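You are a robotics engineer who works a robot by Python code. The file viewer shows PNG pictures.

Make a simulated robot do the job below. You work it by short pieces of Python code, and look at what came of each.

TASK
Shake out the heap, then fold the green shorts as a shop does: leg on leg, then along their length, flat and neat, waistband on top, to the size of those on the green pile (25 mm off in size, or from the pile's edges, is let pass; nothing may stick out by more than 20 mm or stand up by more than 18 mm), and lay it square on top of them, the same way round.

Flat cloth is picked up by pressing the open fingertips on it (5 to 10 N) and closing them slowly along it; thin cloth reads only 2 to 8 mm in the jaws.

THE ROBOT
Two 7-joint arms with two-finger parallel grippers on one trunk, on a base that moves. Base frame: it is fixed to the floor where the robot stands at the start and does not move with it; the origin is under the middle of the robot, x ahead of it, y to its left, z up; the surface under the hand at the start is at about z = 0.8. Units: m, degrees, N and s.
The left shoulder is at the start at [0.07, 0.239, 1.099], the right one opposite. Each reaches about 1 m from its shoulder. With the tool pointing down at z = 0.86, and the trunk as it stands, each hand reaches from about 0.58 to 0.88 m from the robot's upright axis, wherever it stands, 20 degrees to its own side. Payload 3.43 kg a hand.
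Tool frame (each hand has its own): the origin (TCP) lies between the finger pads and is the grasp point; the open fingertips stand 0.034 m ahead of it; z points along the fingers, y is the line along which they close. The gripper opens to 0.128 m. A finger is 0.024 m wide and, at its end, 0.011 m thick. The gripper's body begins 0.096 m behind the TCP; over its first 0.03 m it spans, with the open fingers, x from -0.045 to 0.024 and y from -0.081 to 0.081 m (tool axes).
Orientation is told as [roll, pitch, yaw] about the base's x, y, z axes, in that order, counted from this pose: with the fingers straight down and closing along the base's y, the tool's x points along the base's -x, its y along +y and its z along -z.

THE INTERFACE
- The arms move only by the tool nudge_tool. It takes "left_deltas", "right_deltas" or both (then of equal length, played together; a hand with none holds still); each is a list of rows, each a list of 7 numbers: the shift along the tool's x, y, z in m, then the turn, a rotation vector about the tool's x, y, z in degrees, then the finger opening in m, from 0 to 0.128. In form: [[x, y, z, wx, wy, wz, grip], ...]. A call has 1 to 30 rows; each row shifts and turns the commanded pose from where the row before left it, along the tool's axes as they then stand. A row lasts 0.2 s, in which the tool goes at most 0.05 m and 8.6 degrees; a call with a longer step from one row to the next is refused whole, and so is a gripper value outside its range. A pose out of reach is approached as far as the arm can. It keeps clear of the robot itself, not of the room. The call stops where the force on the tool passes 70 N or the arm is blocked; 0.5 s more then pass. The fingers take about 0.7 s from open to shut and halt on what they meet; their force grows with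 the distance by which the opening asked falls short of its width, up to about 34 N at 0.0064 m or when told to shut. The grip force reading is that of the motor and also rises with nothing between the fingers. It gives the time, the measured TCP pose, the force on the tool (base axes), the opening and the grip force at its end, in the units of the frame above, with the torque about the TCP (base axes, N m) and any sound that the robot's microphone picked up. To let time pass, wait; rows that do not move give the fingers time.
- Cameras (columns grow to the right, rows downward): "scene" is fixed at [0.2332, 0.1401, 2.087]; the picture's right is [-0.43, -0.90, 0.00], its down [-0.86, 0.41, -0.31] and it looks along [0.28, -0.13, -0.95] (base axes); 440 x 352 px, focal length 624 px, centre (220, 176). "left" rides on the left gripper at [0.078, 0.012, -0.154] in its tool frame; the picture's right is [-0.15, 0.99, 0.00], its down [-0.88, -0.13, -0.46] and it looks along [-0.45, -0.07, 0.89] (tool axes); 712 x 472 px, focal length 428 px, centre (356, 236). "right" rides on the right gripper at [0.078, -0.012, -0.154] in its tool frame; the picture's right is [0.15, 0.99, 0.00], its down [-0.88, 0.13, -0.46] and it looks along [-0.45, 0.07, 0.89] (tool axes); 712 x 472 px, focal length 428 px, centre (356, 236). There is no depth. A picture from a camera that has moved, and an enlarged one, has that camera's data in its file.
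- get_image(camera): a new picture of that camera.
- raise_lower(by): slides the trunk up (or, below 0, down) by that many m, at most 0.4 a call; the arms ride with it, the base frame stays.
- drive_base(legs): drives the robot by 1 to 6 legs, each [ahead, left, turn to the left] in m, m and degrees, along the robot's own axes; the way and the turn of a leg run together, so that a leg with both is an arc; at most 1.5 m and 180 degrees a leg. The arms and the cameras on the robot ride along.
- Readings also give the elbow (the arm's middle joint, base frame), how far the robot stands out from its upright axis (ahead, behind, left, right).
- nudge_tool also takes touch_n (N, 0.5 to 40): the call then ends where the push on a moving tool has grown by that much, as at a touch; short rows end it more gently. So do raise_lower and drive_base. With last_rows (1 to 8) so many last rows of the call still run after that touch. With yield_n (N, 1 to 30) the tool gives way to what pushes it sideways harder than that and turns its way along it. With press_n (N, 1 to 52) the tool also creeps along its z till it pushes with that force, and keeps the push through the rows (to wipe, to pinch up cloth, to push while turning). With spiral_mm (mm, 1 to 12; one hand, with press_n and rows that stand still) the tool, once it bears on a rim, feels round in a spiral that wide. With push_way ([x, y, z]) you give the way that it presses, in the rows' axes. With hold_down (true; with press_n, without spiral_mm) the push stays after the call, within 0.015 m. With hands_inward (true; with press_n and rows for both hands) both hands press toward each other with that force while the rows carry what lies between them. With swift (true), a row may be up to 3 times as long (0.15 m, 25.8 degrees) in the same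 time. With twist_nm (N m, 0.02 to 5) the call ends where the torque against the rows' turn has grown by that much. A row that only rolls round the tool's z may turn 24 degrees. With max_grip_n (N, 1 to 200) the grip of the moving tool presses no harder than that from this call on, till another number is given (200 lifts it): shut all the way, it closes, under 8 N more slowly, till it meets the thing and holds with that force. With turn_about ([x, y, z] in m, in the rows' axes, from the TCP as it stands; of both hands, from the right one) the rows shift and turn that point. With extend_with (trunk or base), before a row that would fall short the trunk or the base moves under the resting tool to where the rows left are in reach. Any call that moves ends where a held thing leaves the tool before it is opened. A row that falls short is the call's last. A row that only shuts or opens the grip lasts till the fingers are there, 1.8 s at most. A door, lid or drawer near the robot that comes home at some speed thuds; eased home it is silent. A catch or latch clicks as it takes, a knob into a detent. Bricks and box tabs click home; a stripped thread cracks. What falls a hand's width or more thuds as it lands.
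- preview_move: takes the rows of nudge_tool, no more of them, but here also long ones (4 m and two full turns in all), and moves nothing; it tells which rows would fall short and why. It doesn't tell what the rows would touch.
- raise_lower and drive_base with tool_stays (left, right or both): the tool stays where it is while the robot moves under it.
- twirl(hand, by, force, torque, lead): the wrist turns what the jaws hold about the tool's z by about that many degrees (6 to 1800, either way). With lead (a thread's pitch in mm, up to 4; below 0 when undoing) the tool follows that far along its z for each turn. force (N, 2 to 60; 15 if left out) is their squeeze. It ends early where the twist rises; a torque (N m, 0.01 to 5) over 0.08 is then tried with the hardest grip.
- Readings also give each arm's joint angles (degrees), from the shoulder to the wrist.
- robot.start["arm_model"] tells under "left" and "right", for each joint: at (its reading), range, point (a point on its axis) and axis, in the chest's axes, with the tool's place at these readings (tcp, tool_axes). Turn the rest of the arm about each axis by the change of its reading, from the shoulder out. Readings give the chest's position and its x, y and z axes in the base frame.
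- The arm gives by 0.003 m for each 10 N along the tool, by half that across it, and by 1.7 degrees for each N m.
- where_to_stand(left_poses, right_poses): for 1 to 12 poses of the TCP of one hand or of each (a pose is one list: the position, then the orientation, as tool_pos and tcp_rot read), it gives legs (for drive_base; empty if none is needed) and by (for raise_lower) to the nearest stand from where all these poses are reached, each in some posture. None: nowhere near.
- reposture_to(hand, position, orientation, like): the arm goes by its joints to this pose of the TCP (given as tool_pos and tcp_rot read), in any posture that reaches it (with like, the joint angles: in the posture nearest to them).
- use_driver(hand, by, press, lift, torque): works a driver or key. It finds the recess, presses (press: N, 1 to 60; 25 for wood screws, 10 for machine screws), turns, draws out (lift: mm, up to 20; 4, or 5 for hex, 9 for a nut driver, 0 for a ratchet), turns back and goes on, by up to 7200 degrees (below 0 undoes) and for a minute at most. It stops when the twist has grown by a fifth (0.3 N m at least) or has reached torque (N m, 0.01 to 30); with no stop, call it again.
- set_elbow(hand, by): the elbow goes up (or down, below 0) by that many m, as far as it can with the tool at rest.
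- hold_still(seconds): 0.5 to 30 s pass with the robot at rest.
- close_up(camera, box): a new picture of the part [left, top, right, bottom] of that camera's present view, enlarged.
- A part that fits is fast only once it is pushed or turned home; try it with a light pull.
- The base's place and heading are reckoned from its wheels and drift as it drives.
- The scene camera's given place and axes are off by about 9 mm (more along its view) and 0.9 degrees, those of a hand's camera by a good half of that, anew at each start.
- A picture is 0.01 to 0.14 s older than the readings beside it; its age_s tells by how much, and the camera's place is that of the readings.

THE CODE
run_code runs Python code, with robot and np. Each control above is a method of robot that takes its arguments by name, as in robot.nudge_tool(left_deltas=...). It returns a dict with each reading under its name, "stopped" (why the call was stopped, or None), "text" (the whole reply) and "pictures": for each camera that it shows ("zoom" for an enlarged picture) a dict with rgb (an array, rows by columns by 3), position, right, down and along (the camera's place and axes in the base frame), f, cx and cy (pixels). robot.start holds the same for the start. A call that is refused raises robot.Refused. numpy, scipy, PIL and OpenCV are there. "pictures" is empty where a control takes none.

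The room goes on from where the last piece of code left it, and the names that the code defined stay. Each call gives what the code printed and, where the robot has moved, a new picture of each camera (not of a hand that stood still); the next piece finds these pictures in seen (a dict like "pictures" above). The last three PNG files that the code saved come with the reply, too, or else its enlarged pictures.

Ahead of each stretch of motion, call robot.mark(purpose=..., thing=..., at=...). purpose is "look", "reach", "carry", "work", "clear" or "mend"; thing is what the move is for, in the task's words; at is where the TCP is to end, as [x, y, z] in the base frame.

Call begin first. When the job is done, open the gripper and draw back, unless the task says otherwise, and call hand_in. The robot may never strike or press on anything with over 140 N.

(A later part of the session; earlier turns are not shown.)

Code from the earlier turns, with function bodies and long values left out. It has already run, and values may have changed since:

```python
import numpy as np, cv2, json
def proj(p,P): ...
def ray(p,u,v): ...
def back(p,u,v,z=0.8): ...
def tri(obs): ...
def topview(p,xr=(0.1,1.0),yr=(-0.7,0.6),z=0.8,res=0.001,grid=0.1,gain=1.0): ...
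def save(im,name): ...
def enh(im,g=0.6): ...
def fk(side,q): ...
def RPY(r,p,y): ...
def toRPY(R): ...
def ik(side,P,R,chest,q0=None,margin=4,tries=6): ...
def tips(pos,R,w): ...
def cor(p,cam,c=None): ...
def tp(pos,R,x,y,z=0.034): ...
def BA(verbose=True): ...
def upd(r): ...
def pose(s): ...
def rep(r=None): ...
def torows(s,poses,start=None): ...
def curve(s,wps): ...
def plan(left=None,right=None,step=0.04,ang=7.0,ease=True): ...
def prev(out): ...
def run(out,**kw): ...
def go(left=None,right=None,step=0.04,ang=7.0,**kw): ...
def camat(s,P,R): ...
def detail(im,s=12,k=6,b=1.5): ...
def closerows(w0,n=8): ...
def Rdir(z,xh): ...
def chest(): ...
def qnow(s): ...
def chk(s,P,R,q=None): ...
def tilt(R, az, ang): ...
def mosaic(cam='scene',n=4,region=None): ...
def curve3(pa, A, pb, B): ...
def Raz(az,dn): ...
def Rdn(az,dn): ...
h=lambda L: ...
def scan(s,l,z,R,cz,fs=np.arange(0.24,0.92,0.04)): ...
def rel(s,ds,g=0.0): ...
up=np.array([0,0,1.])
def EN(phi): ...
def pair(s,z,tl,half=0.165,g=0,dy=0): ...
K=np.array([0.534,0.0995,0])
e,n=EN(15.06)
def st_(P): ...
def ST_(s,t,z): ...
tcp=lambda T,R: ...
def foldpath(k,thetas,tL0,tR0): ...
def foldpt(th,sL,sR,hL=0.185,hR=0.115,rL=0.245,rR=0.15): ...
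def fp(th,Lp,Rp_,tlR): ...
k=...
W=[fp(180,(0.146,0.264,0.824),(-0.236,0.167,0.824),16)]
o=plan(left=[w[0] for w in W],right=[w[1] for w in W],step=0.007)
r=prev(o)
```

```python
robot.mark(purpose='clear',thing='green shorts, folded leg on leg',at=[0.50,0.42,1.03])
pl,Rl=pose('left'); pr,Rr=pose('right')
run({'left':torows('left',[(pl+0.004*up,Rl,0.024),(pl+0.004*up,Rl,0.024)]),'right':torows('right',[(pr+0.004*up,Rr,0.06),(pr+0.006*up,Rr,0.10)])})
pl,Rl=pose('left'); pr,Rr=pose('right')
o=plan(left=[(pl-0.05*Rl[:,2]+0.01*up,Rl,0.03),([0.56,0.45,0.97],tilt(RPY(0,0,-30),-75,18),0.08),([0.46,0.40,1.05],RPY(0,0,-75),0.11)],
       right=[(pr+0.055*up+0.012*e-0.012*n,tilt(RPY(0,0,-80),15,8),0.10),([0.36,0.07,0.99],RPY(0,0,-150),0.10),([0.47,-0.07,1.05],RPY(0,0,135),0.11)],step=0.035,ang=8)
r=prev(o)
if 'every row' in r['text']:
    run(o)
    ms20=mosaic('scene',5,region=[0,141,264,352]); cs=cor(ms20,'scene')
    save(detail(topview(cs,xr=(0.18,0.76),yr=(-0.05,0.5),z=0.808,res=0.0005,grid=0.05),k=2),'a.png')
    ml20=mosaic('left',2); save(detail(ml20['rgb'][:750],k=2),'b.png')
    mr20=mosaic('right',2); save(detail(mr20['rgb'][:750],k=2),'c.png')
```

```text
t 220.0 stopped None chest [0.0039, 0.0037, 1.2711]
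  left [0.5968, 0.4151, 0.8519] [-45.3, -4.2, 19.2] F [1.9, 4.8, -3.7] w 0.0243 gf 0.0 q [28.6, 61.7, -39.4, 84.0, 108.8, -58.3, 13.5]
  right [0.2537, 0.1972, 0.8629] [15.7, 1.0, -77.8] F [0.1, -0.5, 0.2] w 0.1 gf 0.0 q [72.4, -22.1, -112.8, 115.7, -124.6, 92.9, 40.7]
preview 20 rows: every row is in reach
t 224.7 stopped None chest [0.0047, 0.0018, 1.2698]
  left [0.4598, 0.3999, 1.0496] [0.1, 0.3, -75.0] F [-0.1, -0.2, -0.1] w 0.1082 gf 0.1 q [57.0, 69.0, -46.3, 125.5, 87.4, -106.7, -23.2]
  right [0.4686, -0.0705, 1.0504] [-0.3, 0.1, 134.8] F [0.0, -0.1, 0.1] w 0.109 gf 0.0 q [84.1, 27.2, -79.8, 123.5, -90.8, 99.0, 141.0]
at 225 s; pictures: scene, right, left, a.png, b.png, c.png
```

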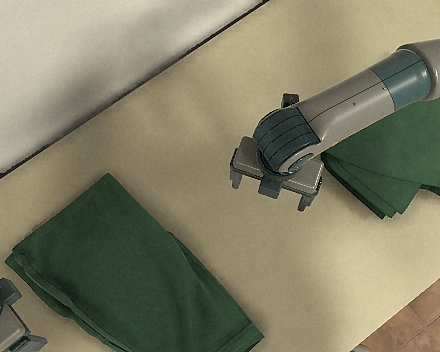

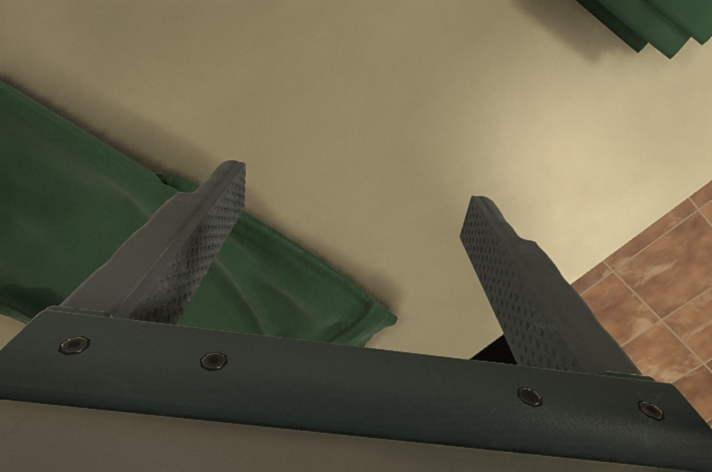

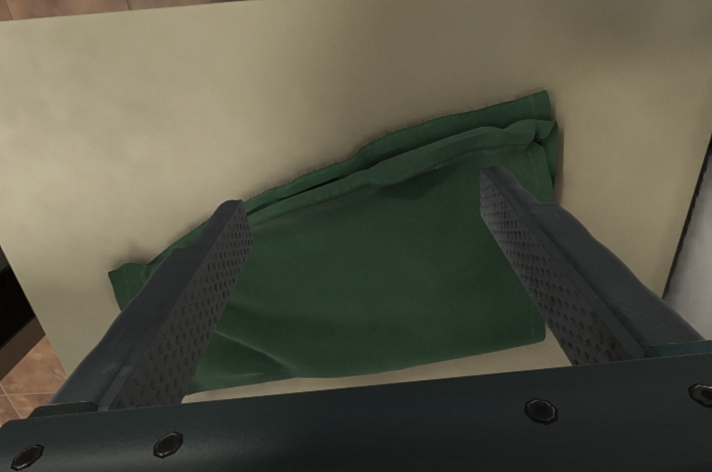

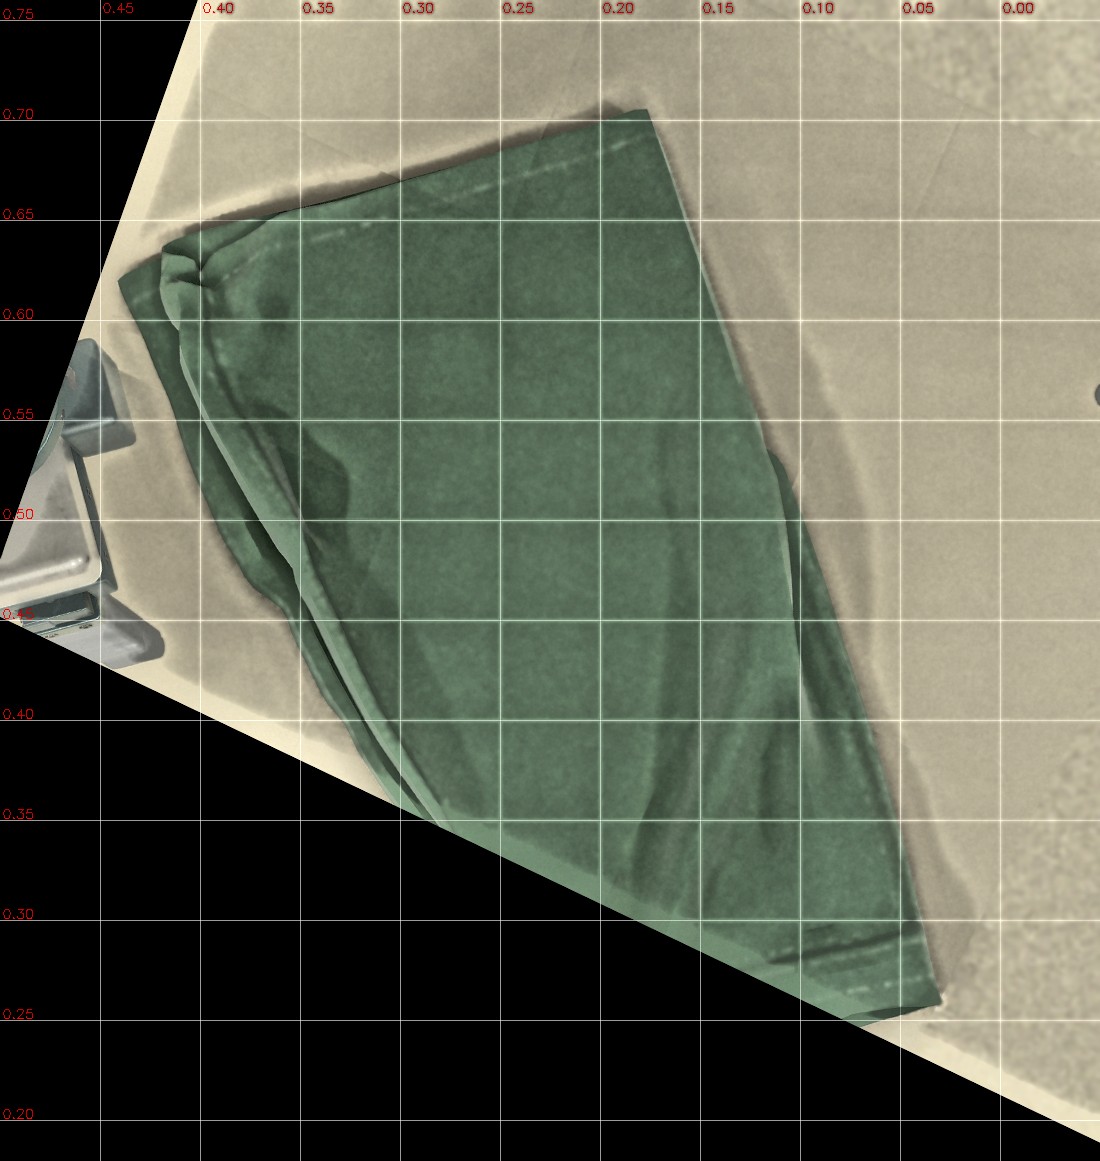

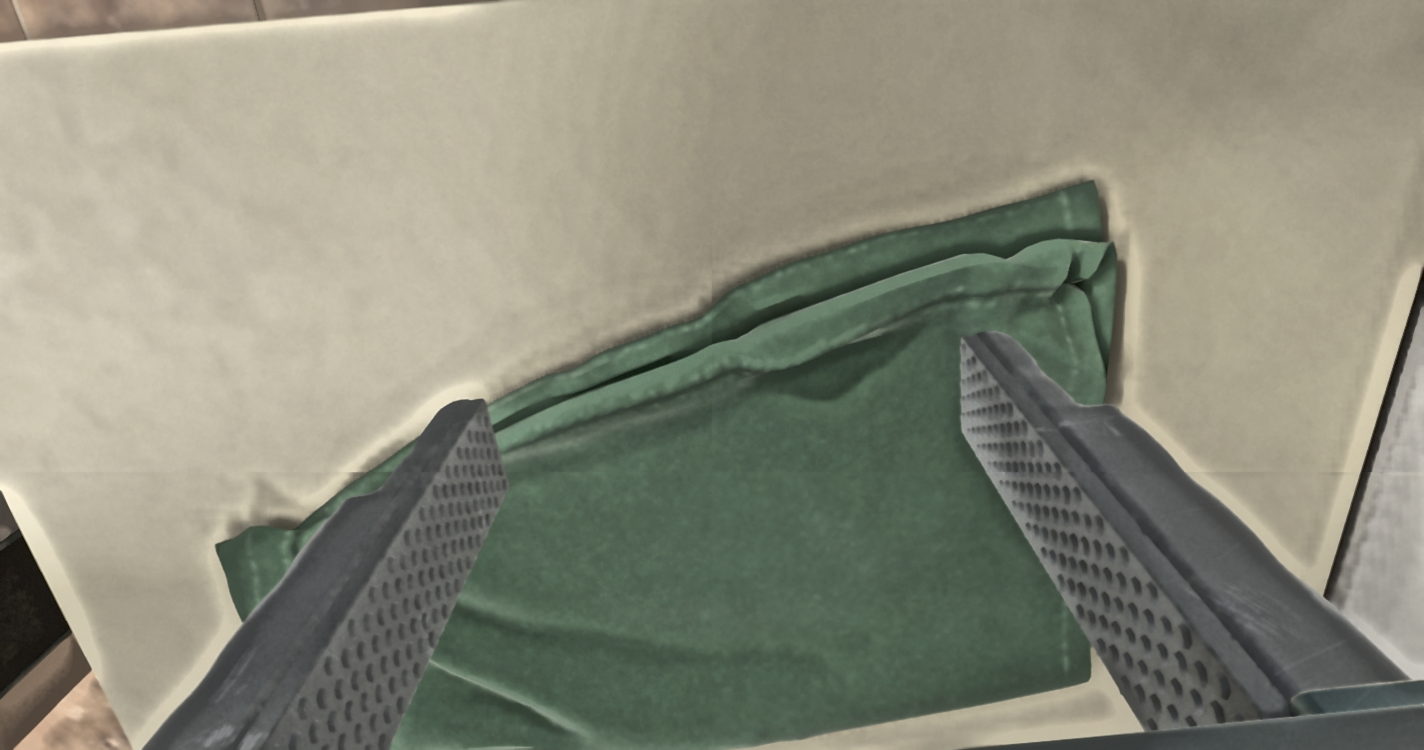

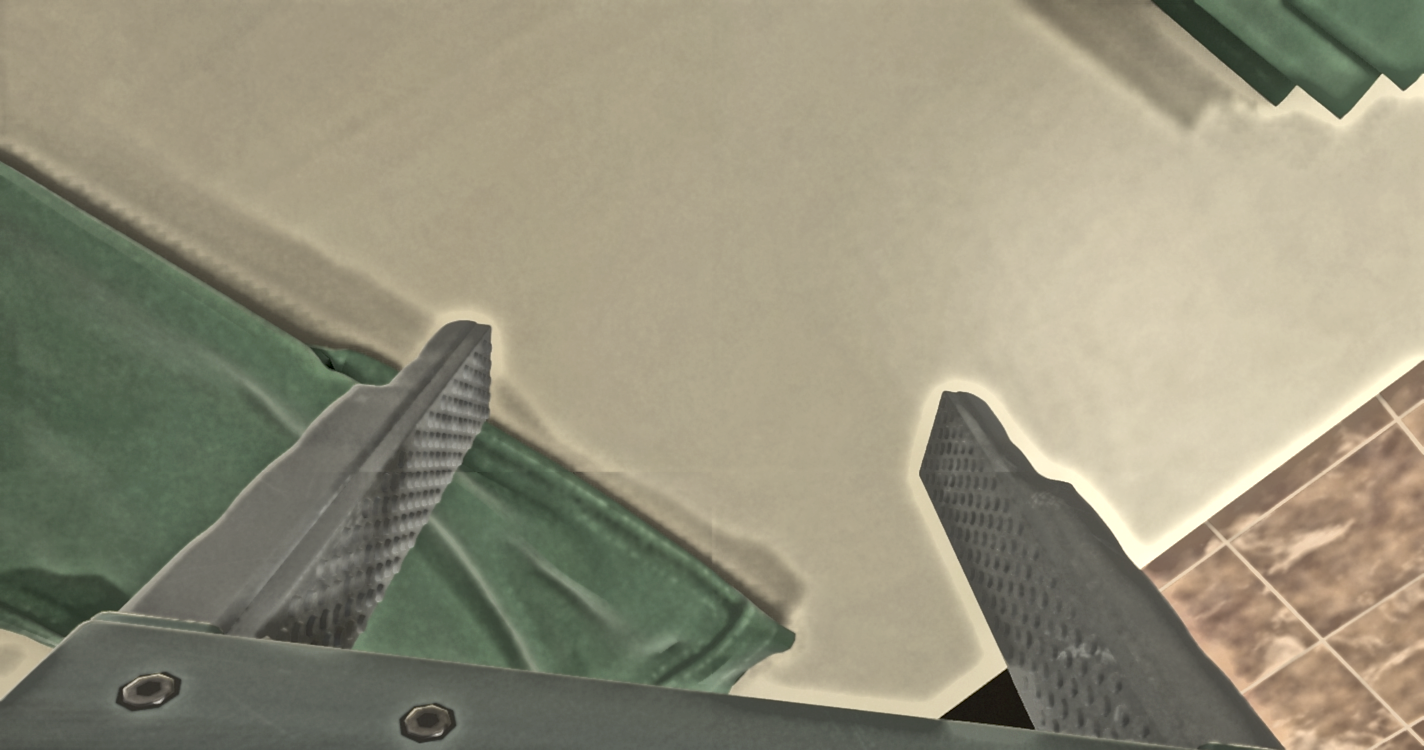

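```python
ml20=mosaic('left',5,region=[100,60,570,380]); cl=cor(ml20,'left'); ms20=mosaic('scene',6,region=[0,170,270,352]); cs=cor(ms20,'scene'); cr=cor(mr20,'right')
save(detail(ml20['rgb'][400:1250,1500:2900],k=2),'a.png'); save(detail(ms20['rgb'][1300:2112,0:900],k=2),'b.png'); save(detail(ml20['rgb'][950:2000,450:1800],k=2),'c.png')
```

```text
at 225 s; pictures: a.png, b.png, c.png
```

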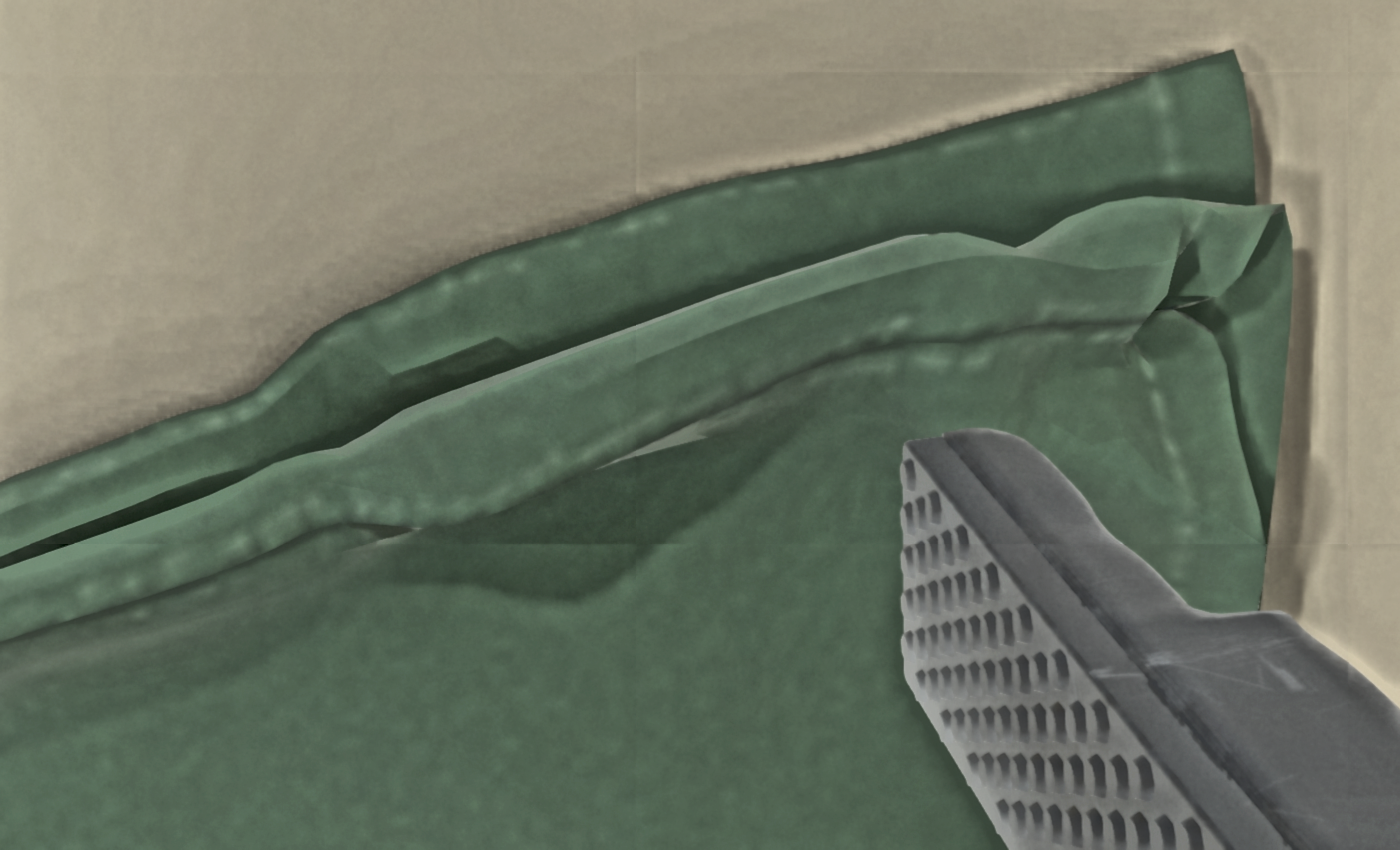

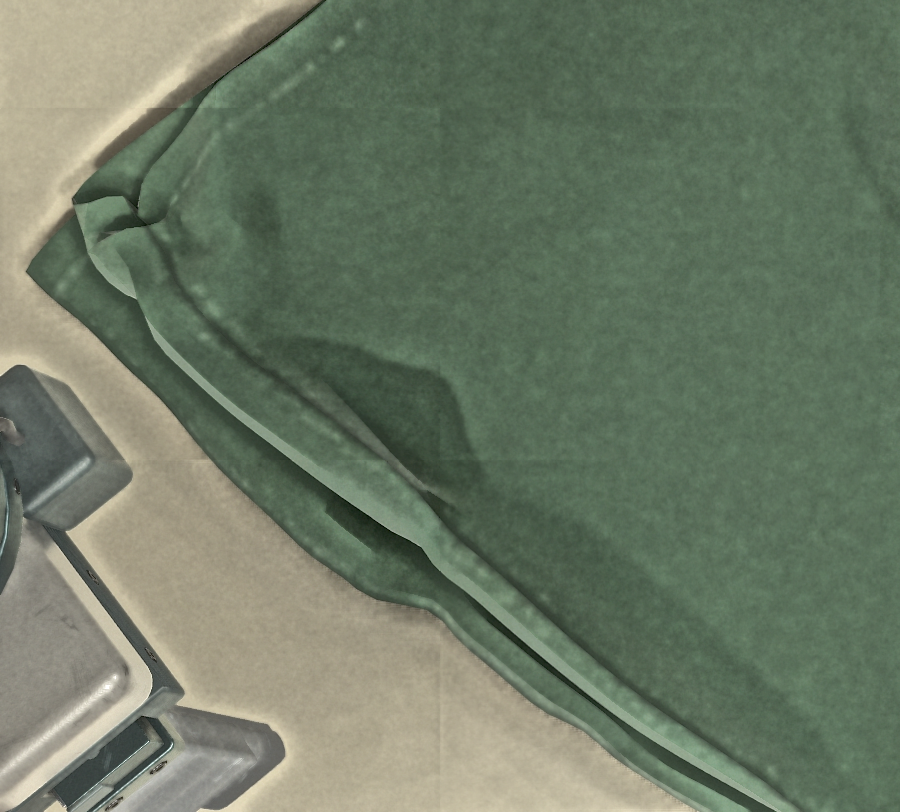

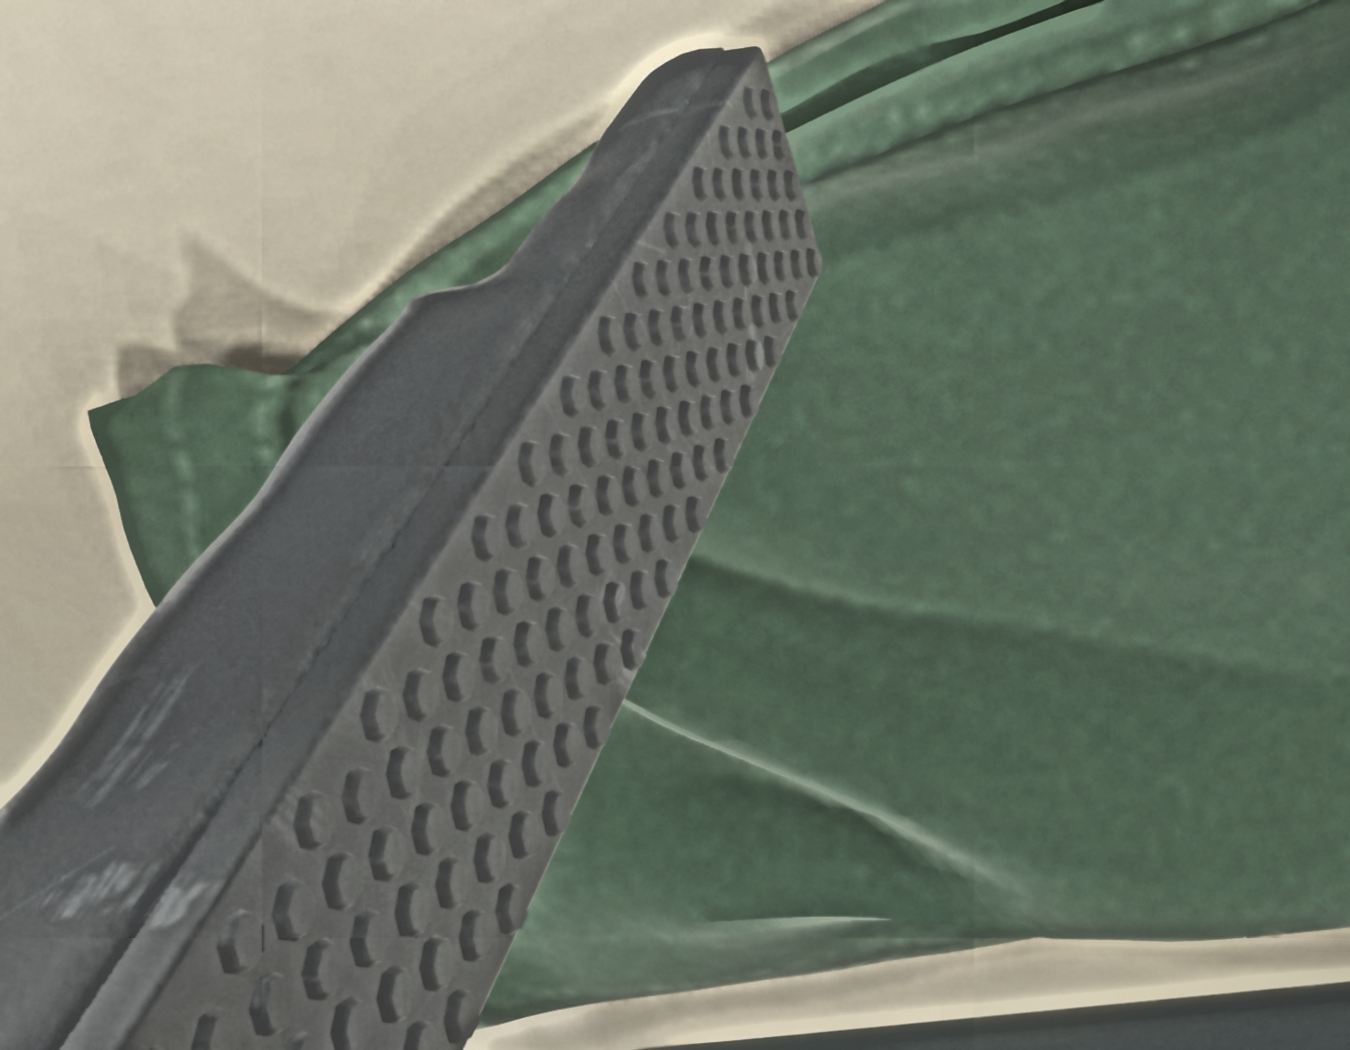

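```python
for nm,a,b in[('HL',(1235,50),(27,270)),('top corner',(1283,206),(73,202)),('seam end',(1160,310),(150,225)),('pucker',(1188,238),(108,236)),('notch',(1017,247),(135,297)),('roll kink',(340,447),(425,548)),('seam kink',(400,530),(435,497)),('bottom kink',(255,390),(435,610))]:
    X,res=tri([(cl,a[0]+1500,a[1]+400),(cs,b[0],b[1]+1300)]); print(nm,np.round(X,3),st_(X),res)
print('seam'); curve3(cl,[(2500,730),(2300,765),(2100,865),(1700,970),(1520,1035)],cs,[(160,1540),(200,1605),(280,1680),(380,1760),(440,1815),(520,1895),(620,1980),(760,2080)]);
print('ridge'); curve3(cl,[(1100,1665),(1250,1735),(1420,1815)],cr,[(420,530),(470,570),(510,630),(530,670)]);
for nm,q in[('WR',(540,1360)),('groove',(745,1322))]:
    X=back(cl,*q,z=0.81); print(nm,np.round(X,3),st_(X))
for q in[(0.259,0.029),(0.705,0.177),(0.533,0.113)]: print(st_(q))
save(detail(topview(cl,xr=(0.18,0.76),yr=(-0.05,0.5),z=0.808,res=0.0005,grid=0.05),k=2),'a.png')
```

```text
HL [0.621 0.442 0.804] [0.173 0.308] [array([ 3.6, -0.7]), array([1.3, 1.2])]
top corner [0.633 0.418 0.813] [0.179 0.281] [array([ 2.1, -0.4]), array([0.7, 0.7])]
seam end [0.615 0.397 0.814] [0.156 0.266] [array([-5.4,  0.5]), array([-1.8, -2. ])]
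pucker [0.617 0.411 0.815] [0.161 0.279] [array([-0.3,  0. ]), array([-0.1, -0.1])]
notch [0.588 0.407 0.822] [0.132 0.283] [array([19.5,  0. ]), array([5.7, 7.8])]
roll kink [0.473 0.353 0.811] [0.007 0.26 ] [array([4.3, 1.8]), array([0.4, 2.7])]
seam kink [0.486 0.342 0.822] [0.016 0.246] [array([3. , 1.1]), array([0.4, 1.8])]
bottom kink [0.456 0.359 0.8  ] [-0.008  0.271] [array([0.8, 0.4]), array([0. , 0.5])]
seam
(2500, 730) [0.587 0.391 0.818] 1.2
(2300, 765) [0.554 0.379 0.812] 2.3
(2100, 865) [0.519 0.36  0.827] 1.2
(1700, 970) [0.449 0.33  0.823] 2.4
(1520, 1035) [0.417 0.314 0.827] 1.8
ridge
(1100, 1665) [0.337 0.159 0.833] 7.9
(1250, 1735) [0.369 0.146 0.836] 2.4
(1420, 1815) [0.408 0.133 0.842] 0.1
WR [0.213 0.207 0.81 ] [-0.282  0.187]
groove [0.257 0.222 0.81 ] [-0.236  0.19 ]
[-0.284  0.003]
[0.185 0.03 ]
[0.003 0.013]
at 225 s; pictures: a.png
```

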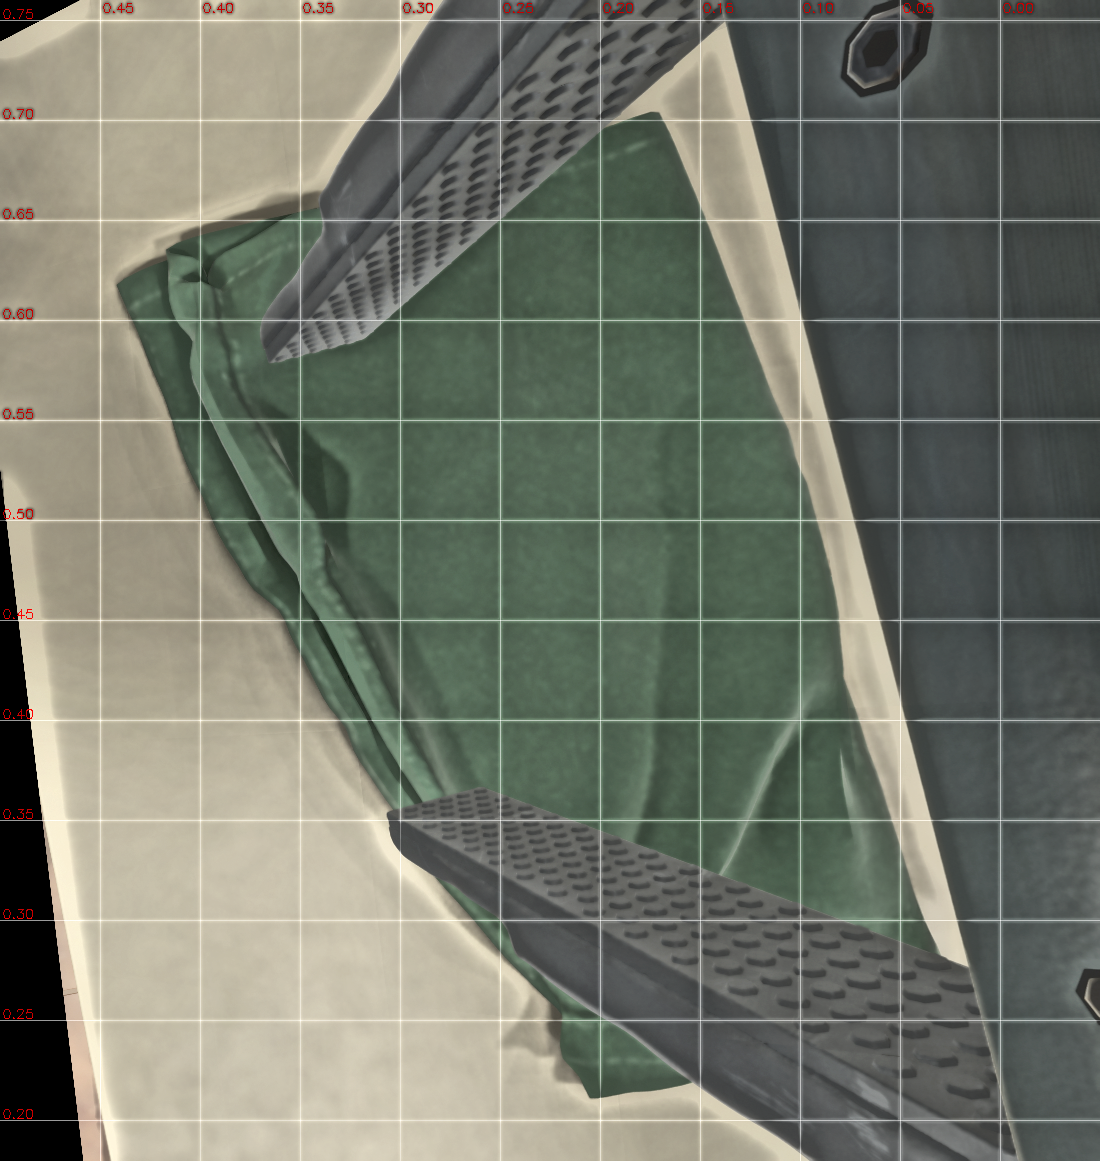

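```python
def grid_st(o,e_,n_,sr,tr,res):
    ss=np.arange(sr[1],sr[0],-res); ts=np.arange(tr[1],tr[0],-res)
    S,T=np.meshgrid(ss,ts,indexing='ij'); return ss,ts,o+S[...,None]*e_+T[...,None]*n_
def warp(p,G,z):
    P=G.copy(); P[...,2]=z; uv=proj(p,P).astype(np.float32)
    return cv2.remap(p['rgb'],uv[...,0],uv[...,1],cv2.INTER_LINEAR)
def sweep(cams,o,e_,n_,sr,tr,zs,res=0.0005,win=14):
    ss,ts,G=grid_st(o,e_,n_,sr,tr,res); C=[]
    pre=[]
    for p in cams:
        q=dict(p); im=p['rgb'].astype(np.float32); q['rgb']=np.dstack([np.log(im.sum(2)+6),((im[...,1]>1.18*im[...,0])&(im[...,1]>1.1*im[...,2])).astype(np.float32)]); pre.append(q)
    for z in zs:
        H=[];M=[]
        for q in pre:
            w=warp(q,G,z); m=cv2.erode((cv2.GaussianBlur(w[...,1],(0,0),2)>0.5).astype(np.float32),np.ones((9,9)))
            hp=np.clip(cv2.GaussianBlur(w[...,0],(0,0),1.6)-cv2.GaussianBlur(w[...,0],(0,0),5),-0.02,0.02); H.append(hp);M.append(m)
        num=0;den=0
        for i in range(len(H)):
            for j in range(i):
                m=M[i]*M[j]; g=lambda a:cv2.GaussianBlur(a,(0,0),win)
                wgt=g(m); c=g(H[i]*H[j]*m)/np.sqrt(g(H[i]**2*m)*g(H[j]**2*m)+1e-14)
                num=num+c*wgt; den=den+wgt
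        C.append(num/(den+0.15))
    C=np.array(C); return ss,ts,np.array(zs)[C.argmax(0)],C.max(0)
def showh(ss,ts,Hm,Q,name,z0,z1,thr=0.25,stepm=0.03):
    im=cv2.applyColorMap(np.clip((Hm-z0)/(z1-z0)*255,0,255).astype(np.uint8),cv2.COLORMAP_TURBO)[...,::-1].copy(); im[Q<thr]=40
    k=int(round(stepm/abs(ss[1]-ss[0])))
    for i in range(k//2,len(ss),k):
        cv2.putText(im,'%.2f'%ss[i],(0,i),0,0.4,(255,255,255),1)
        for j in range(k,len(ts),k):
            if Q[i,j]>thr: cv2.putText(im,'%d'%round((Hm[i,j]-0.8)*1000),(j-8,i+4),0,0.45,(0,0,0),1)
    for j in range(k,len(ts),k): cv2.putText(im,'%.2f'%ts[j],(j-14,12),0,0.4,(255,255,255),1)
    save(im,name)
mr20=mosaic('right',4,region=[0,70,420,350]); cr=cor(mr20,'right')
ss,ts,Hm,Q=sweep([cs,cl,cr],K,e,n,(-0.31,0.21),(-0.03,0.34),np.arange(0.798,0.86,0.0015))
showh(ss,ts,Hm,Q,'h.png',0.80,0.85)
```

```text
at 225 s; pictures: h.png
```

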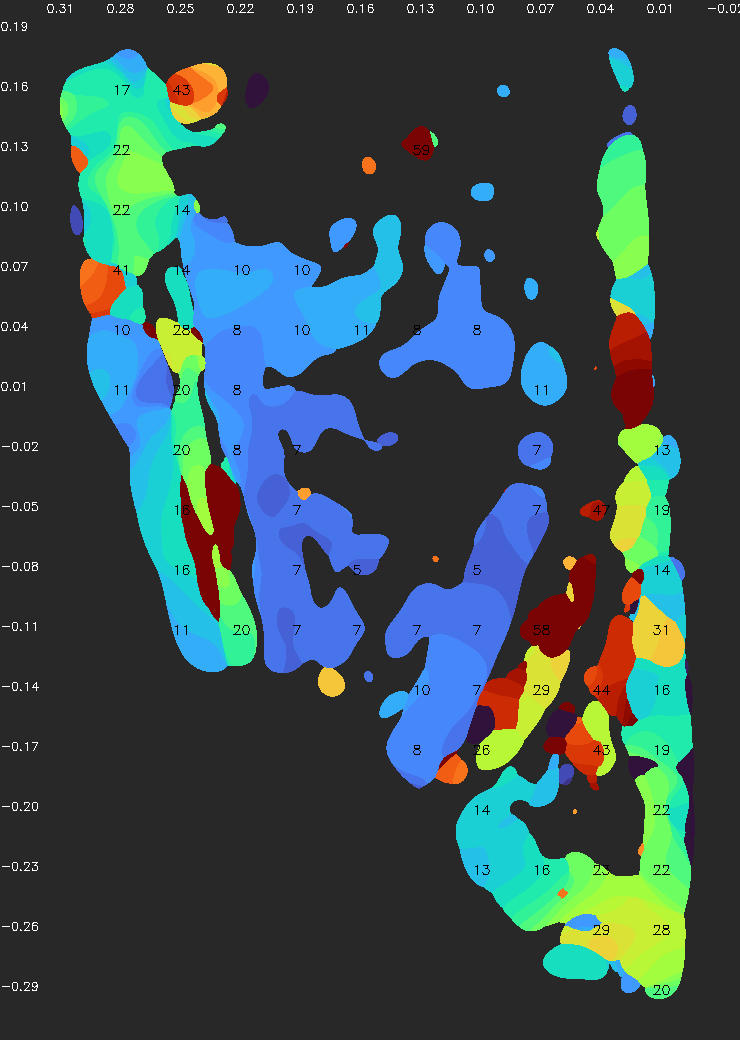

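```python
Rs=RPY(0,0,-75)
robot.mark(purpose='reach',thing='green shorts, smooth the top leg',at=list(np.round(ST_(0.05,0.165,0.841),3)))
o=plan(left=[(ST_(0.03,0.2,0.93),Rs,0.125),(ST_(0.05,0.165,0.858),Rs,0.125)],step=0.04); r=prev(o)
if 'every row' in r['text']:
    run(o)
    r=go(left=[(ST_(0.05,0.165,0.834),Rs,0.125)],step=0.003,touch_n=3)
```

```text
preview 7 rows: every row is in reach
t 226.5 stopped None chest [0.0052, 0.0009, 1.2711]
  left [0.5396, 0.2711, 0.8583] [-0.1, -0.1, -74.9] F [0.8, -0.1, 0.1] w 0.1232 gf 0.0 q [49.5, 46.6, -62.0, 110.0, 63.7, -95.4, -19.6]
  right [0.4685, -0.0708, 1.0503] [-0.3, 0.1, 134.9] F [-0.2, 0.1, 0.1] w 0.109 gf 0.1 q [84.0, 27.1, -79.9, 123.6, -90.9, 99.0, 140.9]
t 228.8 stopped stopped in row 9 (left hand): the force on the tool changed by as much as was asked; the commanded pose now lies on the row's line, as far along as the tool got chest [0.005, 0.0009, 1.2711]
  left [0.5392, 0.2712, 0.8395] [0.1, -0.2, -74.9] F [-0.2, -0.1, 2.7] w 0.1232 gf 0.1 q [48.0, 46.3, -62.6, 108.8, 62.0, -93.5, -20.3]
  right [0.4687, -0.0709, 1.05] [-0.2, 0.0, 134.9] F [-0.5, 0.1, 0.5] w 0.109 gf 0.1 q [83.9, 27.2, -79.9, 123.5, -90.9, 99.0, 140.9]
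at 229 s; pictures: scene, left
```

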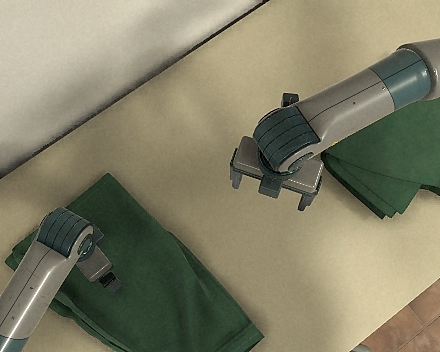

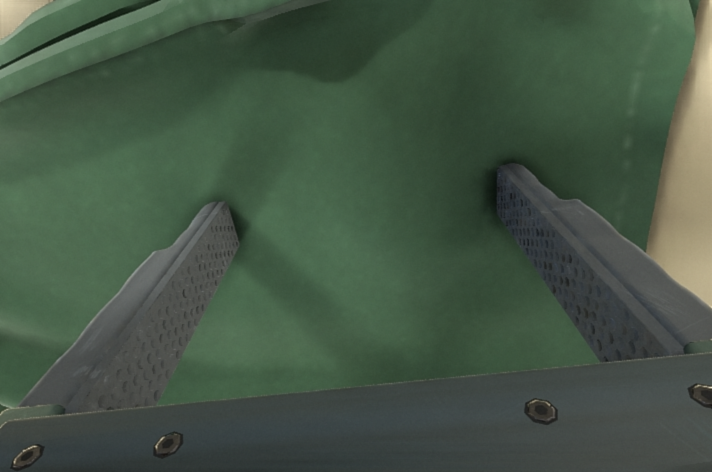

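```python
robot.mark(purpose='work',thing='green shorts, smooth the top leg',at=list(np.round(ST_(0.05,0.186,0.84),3)))
p,R=pose('left')
r=go(left=[(p+0.021*n+0.0003*up,RPY(0,0,-73),0.125)],step=0.005)
ms21=mosaic('scene',5,region=[0,141,264,352]); cs=cor(ms21,'scene')
save(detail(topview(cs,xr=(0.18,0.76),yr=(-0.05,0.5),z=0.808,res=0.0005,grid=0.05),k=2),'a.png')
```

```text
t 230.2 stopped None chest [0.0049, 0.0008, 1.2711]
  left [0.5345, 0.2911, 0.8399] [-0.1, 0.1, -73.4] F [0.0, -1.3, 1.5] w 0.1232 gf 0.0 q [47.4, 48.6, -61.9, 109.1, 62.7, -92.9, -20.5]
  right [0.4685, -0.071, 1.0503] [-0.3, 0.1, 134.9] F [-0.4, 0.1, 0.1] w 0.109 gf 0.0 q [83.9, 27.2, -79.9, 123.5, -90.9, 99.0, 140.9]
at 230 s; pictures: scene, left, a.png
```

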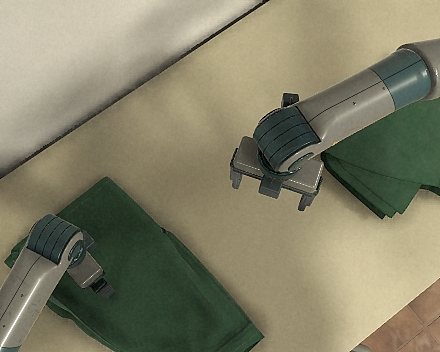

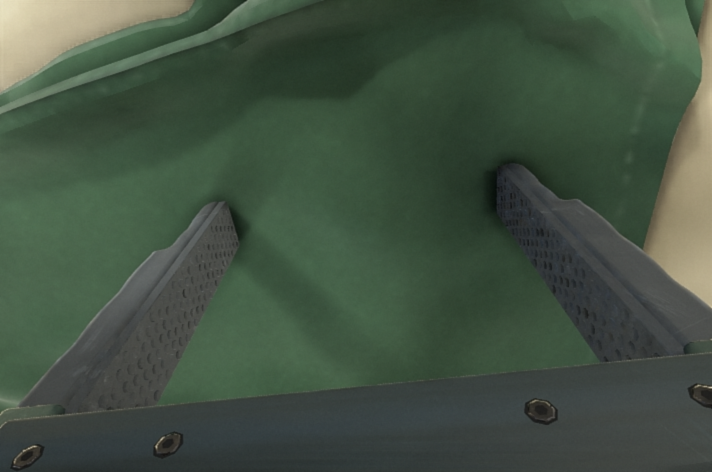

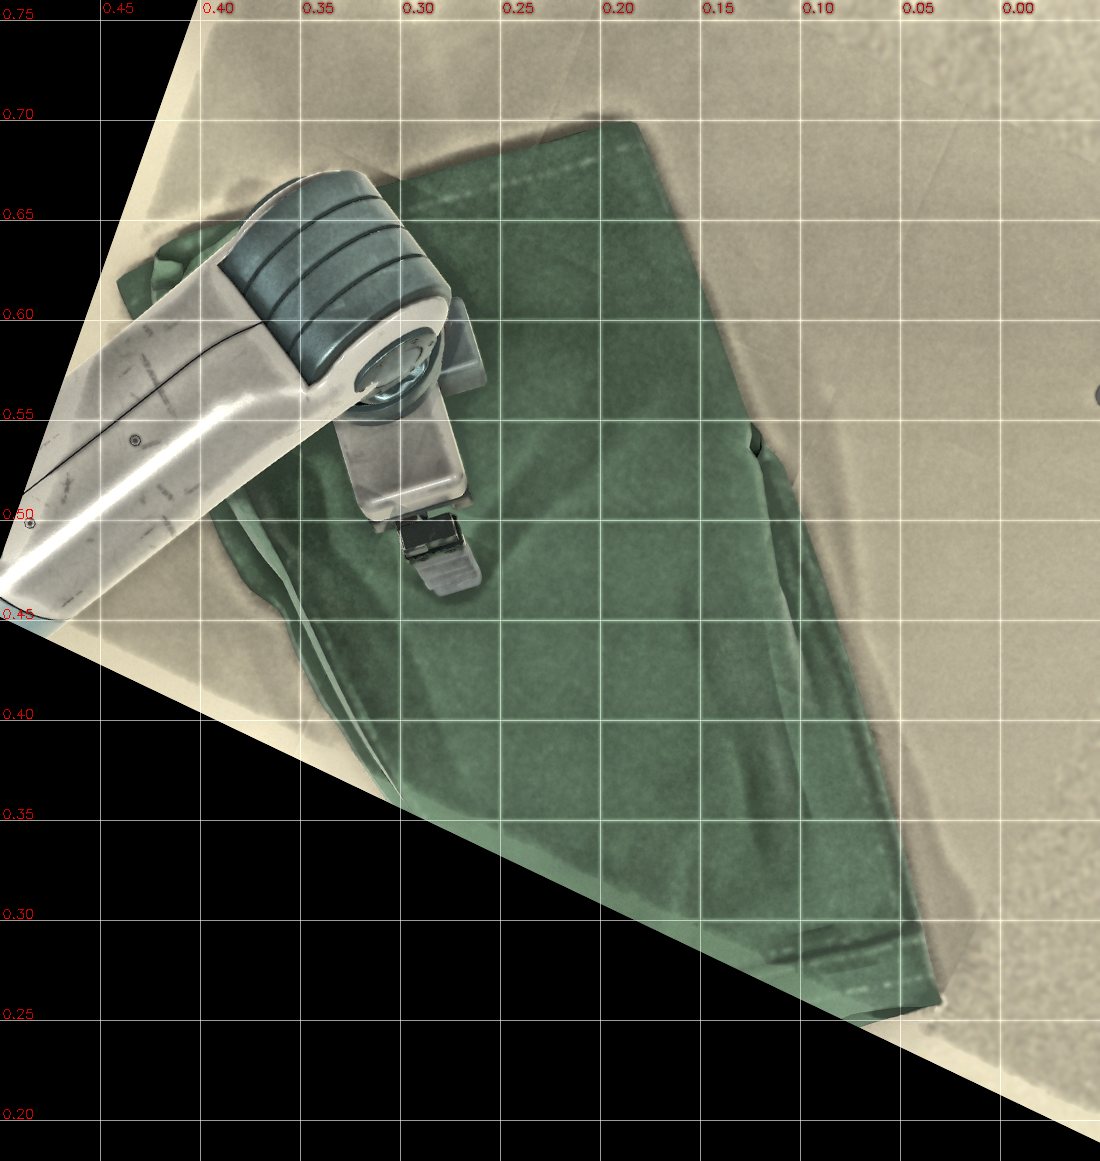

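```python
p,R=pose('left')
r=go(left=[(p+0.012*n+0.002*e,RPY(0,0,-68),0.125)],step=0.004)
robot.mark(purpose='clear',thing='green shorts, smoothed top leg',at=[0.47,0.40,1.0])
p,R=pose('left')
go(left=[(p+0.05*up,R,0.125),([0.47,0.40,1.02],RPY(0,0,-75),0.125)])
ms22=mosaic('scene',6,region=[0,170,270,352]); cs=cor(ms22,'scene')
save(detail(topview(cs,xr=(0.18,0.76),yr=(-0.05,0.5),z=0.808,res=0.0005,grid=0.05),k=2),'a.png')
ml22=mosaic('left',4,region=[0,0,712,380]); cl=cor(ml22,'left'); save(detail(cv2.resize(ml22['rgb'][200:1500,250:2500],None,fx=0.7,fy=0.7,interpolation=cv2.INTER_AREA),k=2),'b.png')
```

```text
t 231.3 stopped None chest [0.0048, 0.0009, 1.2711]
  left [0.5324, 0.3031, 0.8401] [0.0, 0.1, -68.1] F [0.7, -1.4, 0.9] w 0.1232 gf 0.0 q [46.4, 49.8, -60.8, 109.3, 62.8, -92.7, -16.4]
  right [0.4685, -0.0709, 1.0503] [-0.3, 0.1, 134.9] F [-0.4, 0.4, 0.2] w 0.109 gf 0.1 q [83.9, 27.2, -79.9, 123.5, -90.9, 99.0, 140.9]
t 233.3 stopped None chest [0.0047, 0.0014, 1.2711]
  left [0.4693, 0.4001, 1.0192] [0.4, -0.2, -74.9] F [0.8, -0.8, -0.4] w 0.1232 gf 0.2 q [55.1, 69.0, -49.6, 124.0, 83.6, -102.2, -25.0]
  right [0.4688, -0.0709, 1.0501] [-0.2, 0.0, 134.9] F [-0.5, 0.1, 0.5] w 0.109 gf 0.0 q [83.9, 27.2, -79.9, 123.5, -90.9, 98.9, 140.7]
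at 233 s; pictures: scene, left, a.png, b.png
```

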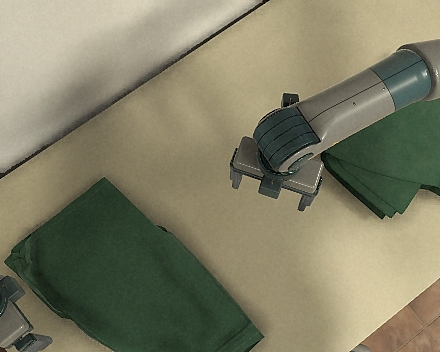

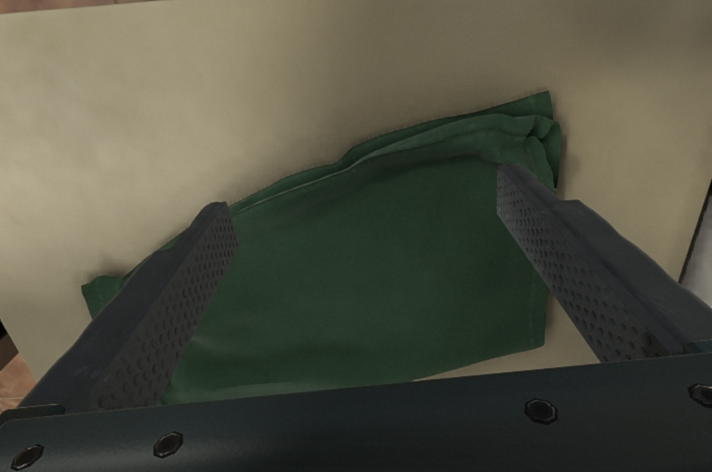

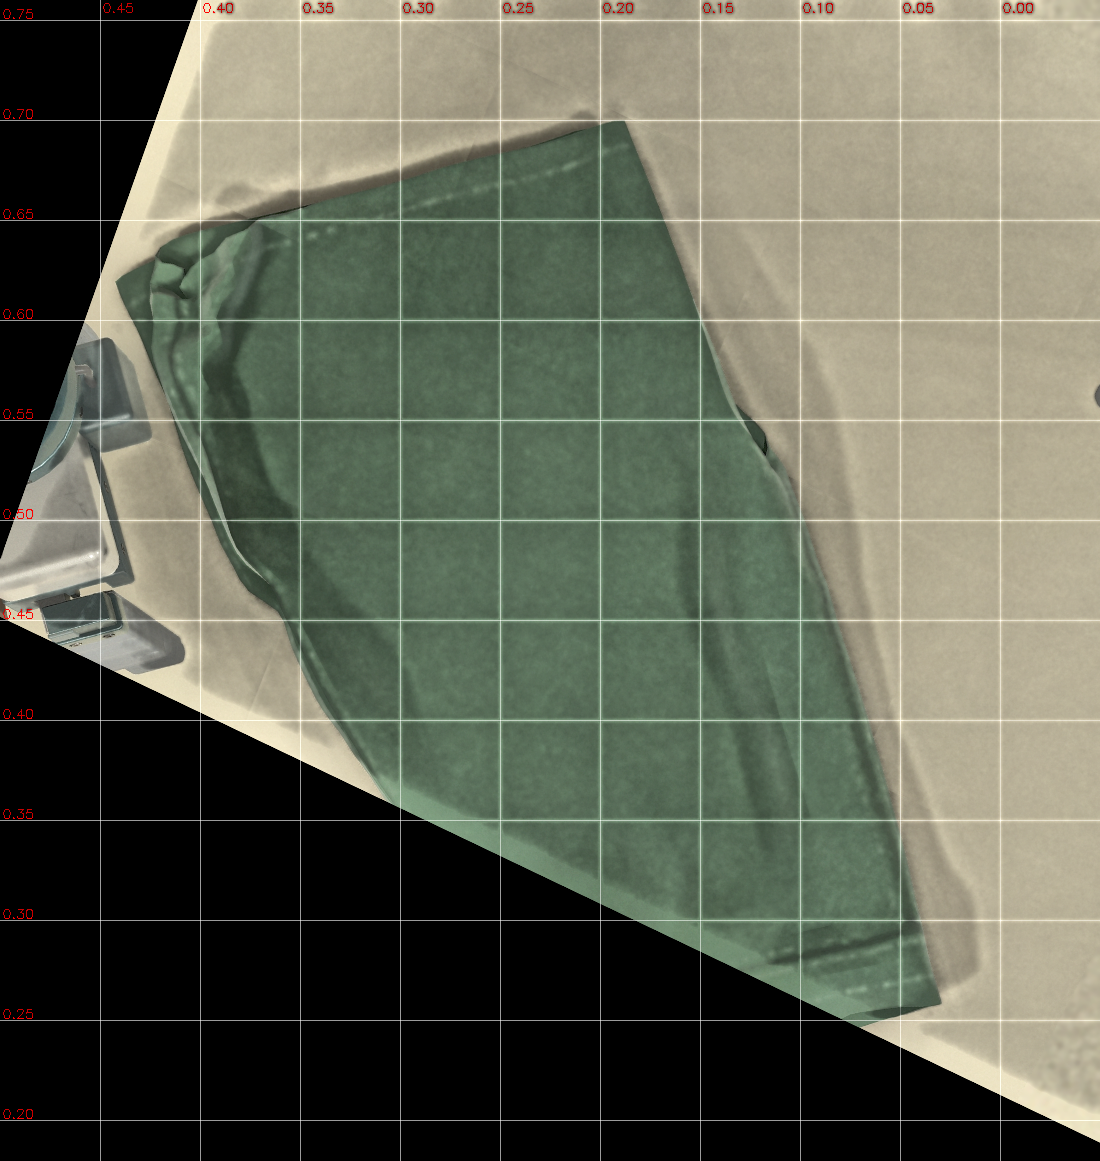

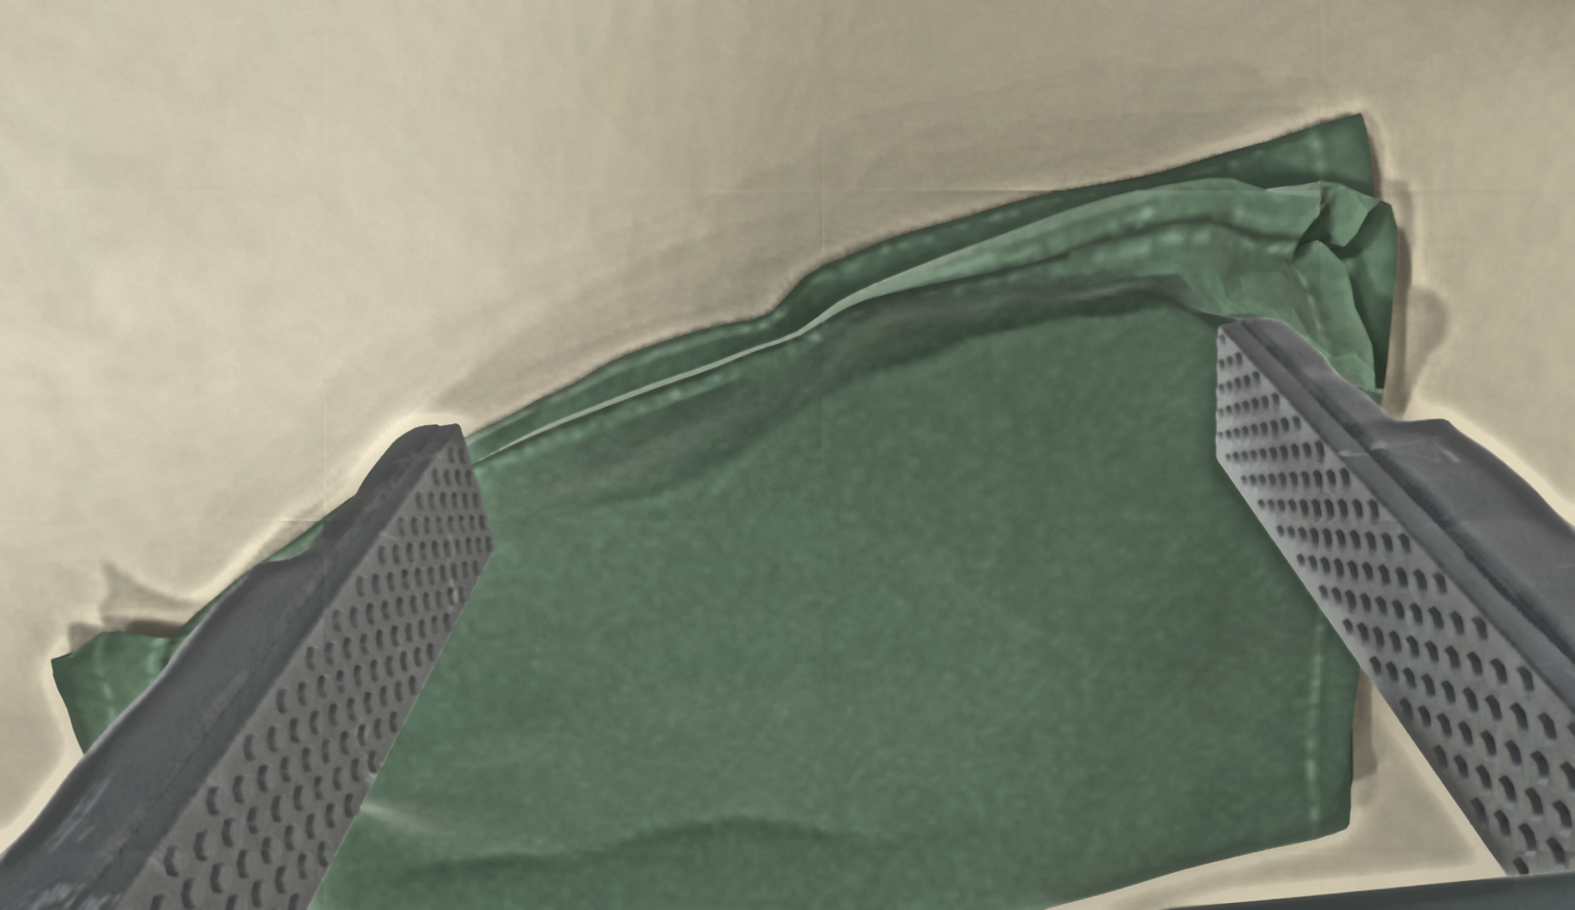

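```python
z=robot.close_up(camera='left',box=[460,85,580,165])['pictures']['zoom']; zl=cor(z,'left')
save(detail(cv2.resize(z['rgb'],None,fx=1.8,fy=1.8,interpolation=cv2.INTER_CUBIC),s=20,k=1.5,b=2),'a.png')
z=robot.close_up(camera='scene',box=[0,220,73,278])['pictures']['zoom']; zs=cor(z,'scene')
save(detail(cv2.resize(z['rgb'],None,fx=2.5,fy=2.5,interpolation=cv2.INTER_CUBIC),s=20,k=1.5,b=2.5),'b.png')
mr22=mosaic('right',4,region=[0,70,420,350]); cr=cor(mr22,'right')
ss,ts,Hm,Q=sweep([cs,cl,cr],K,e,n,(-0.31,0.21),(-0.03,0.34),np.arange(0.798,0.85,0.0015))
showh(ss,ts,Hm,Q,'h.png',0.80,0.85,thr=0.2)
```

```text
at 233 s; pictures: a.png, b.png, h.png
```

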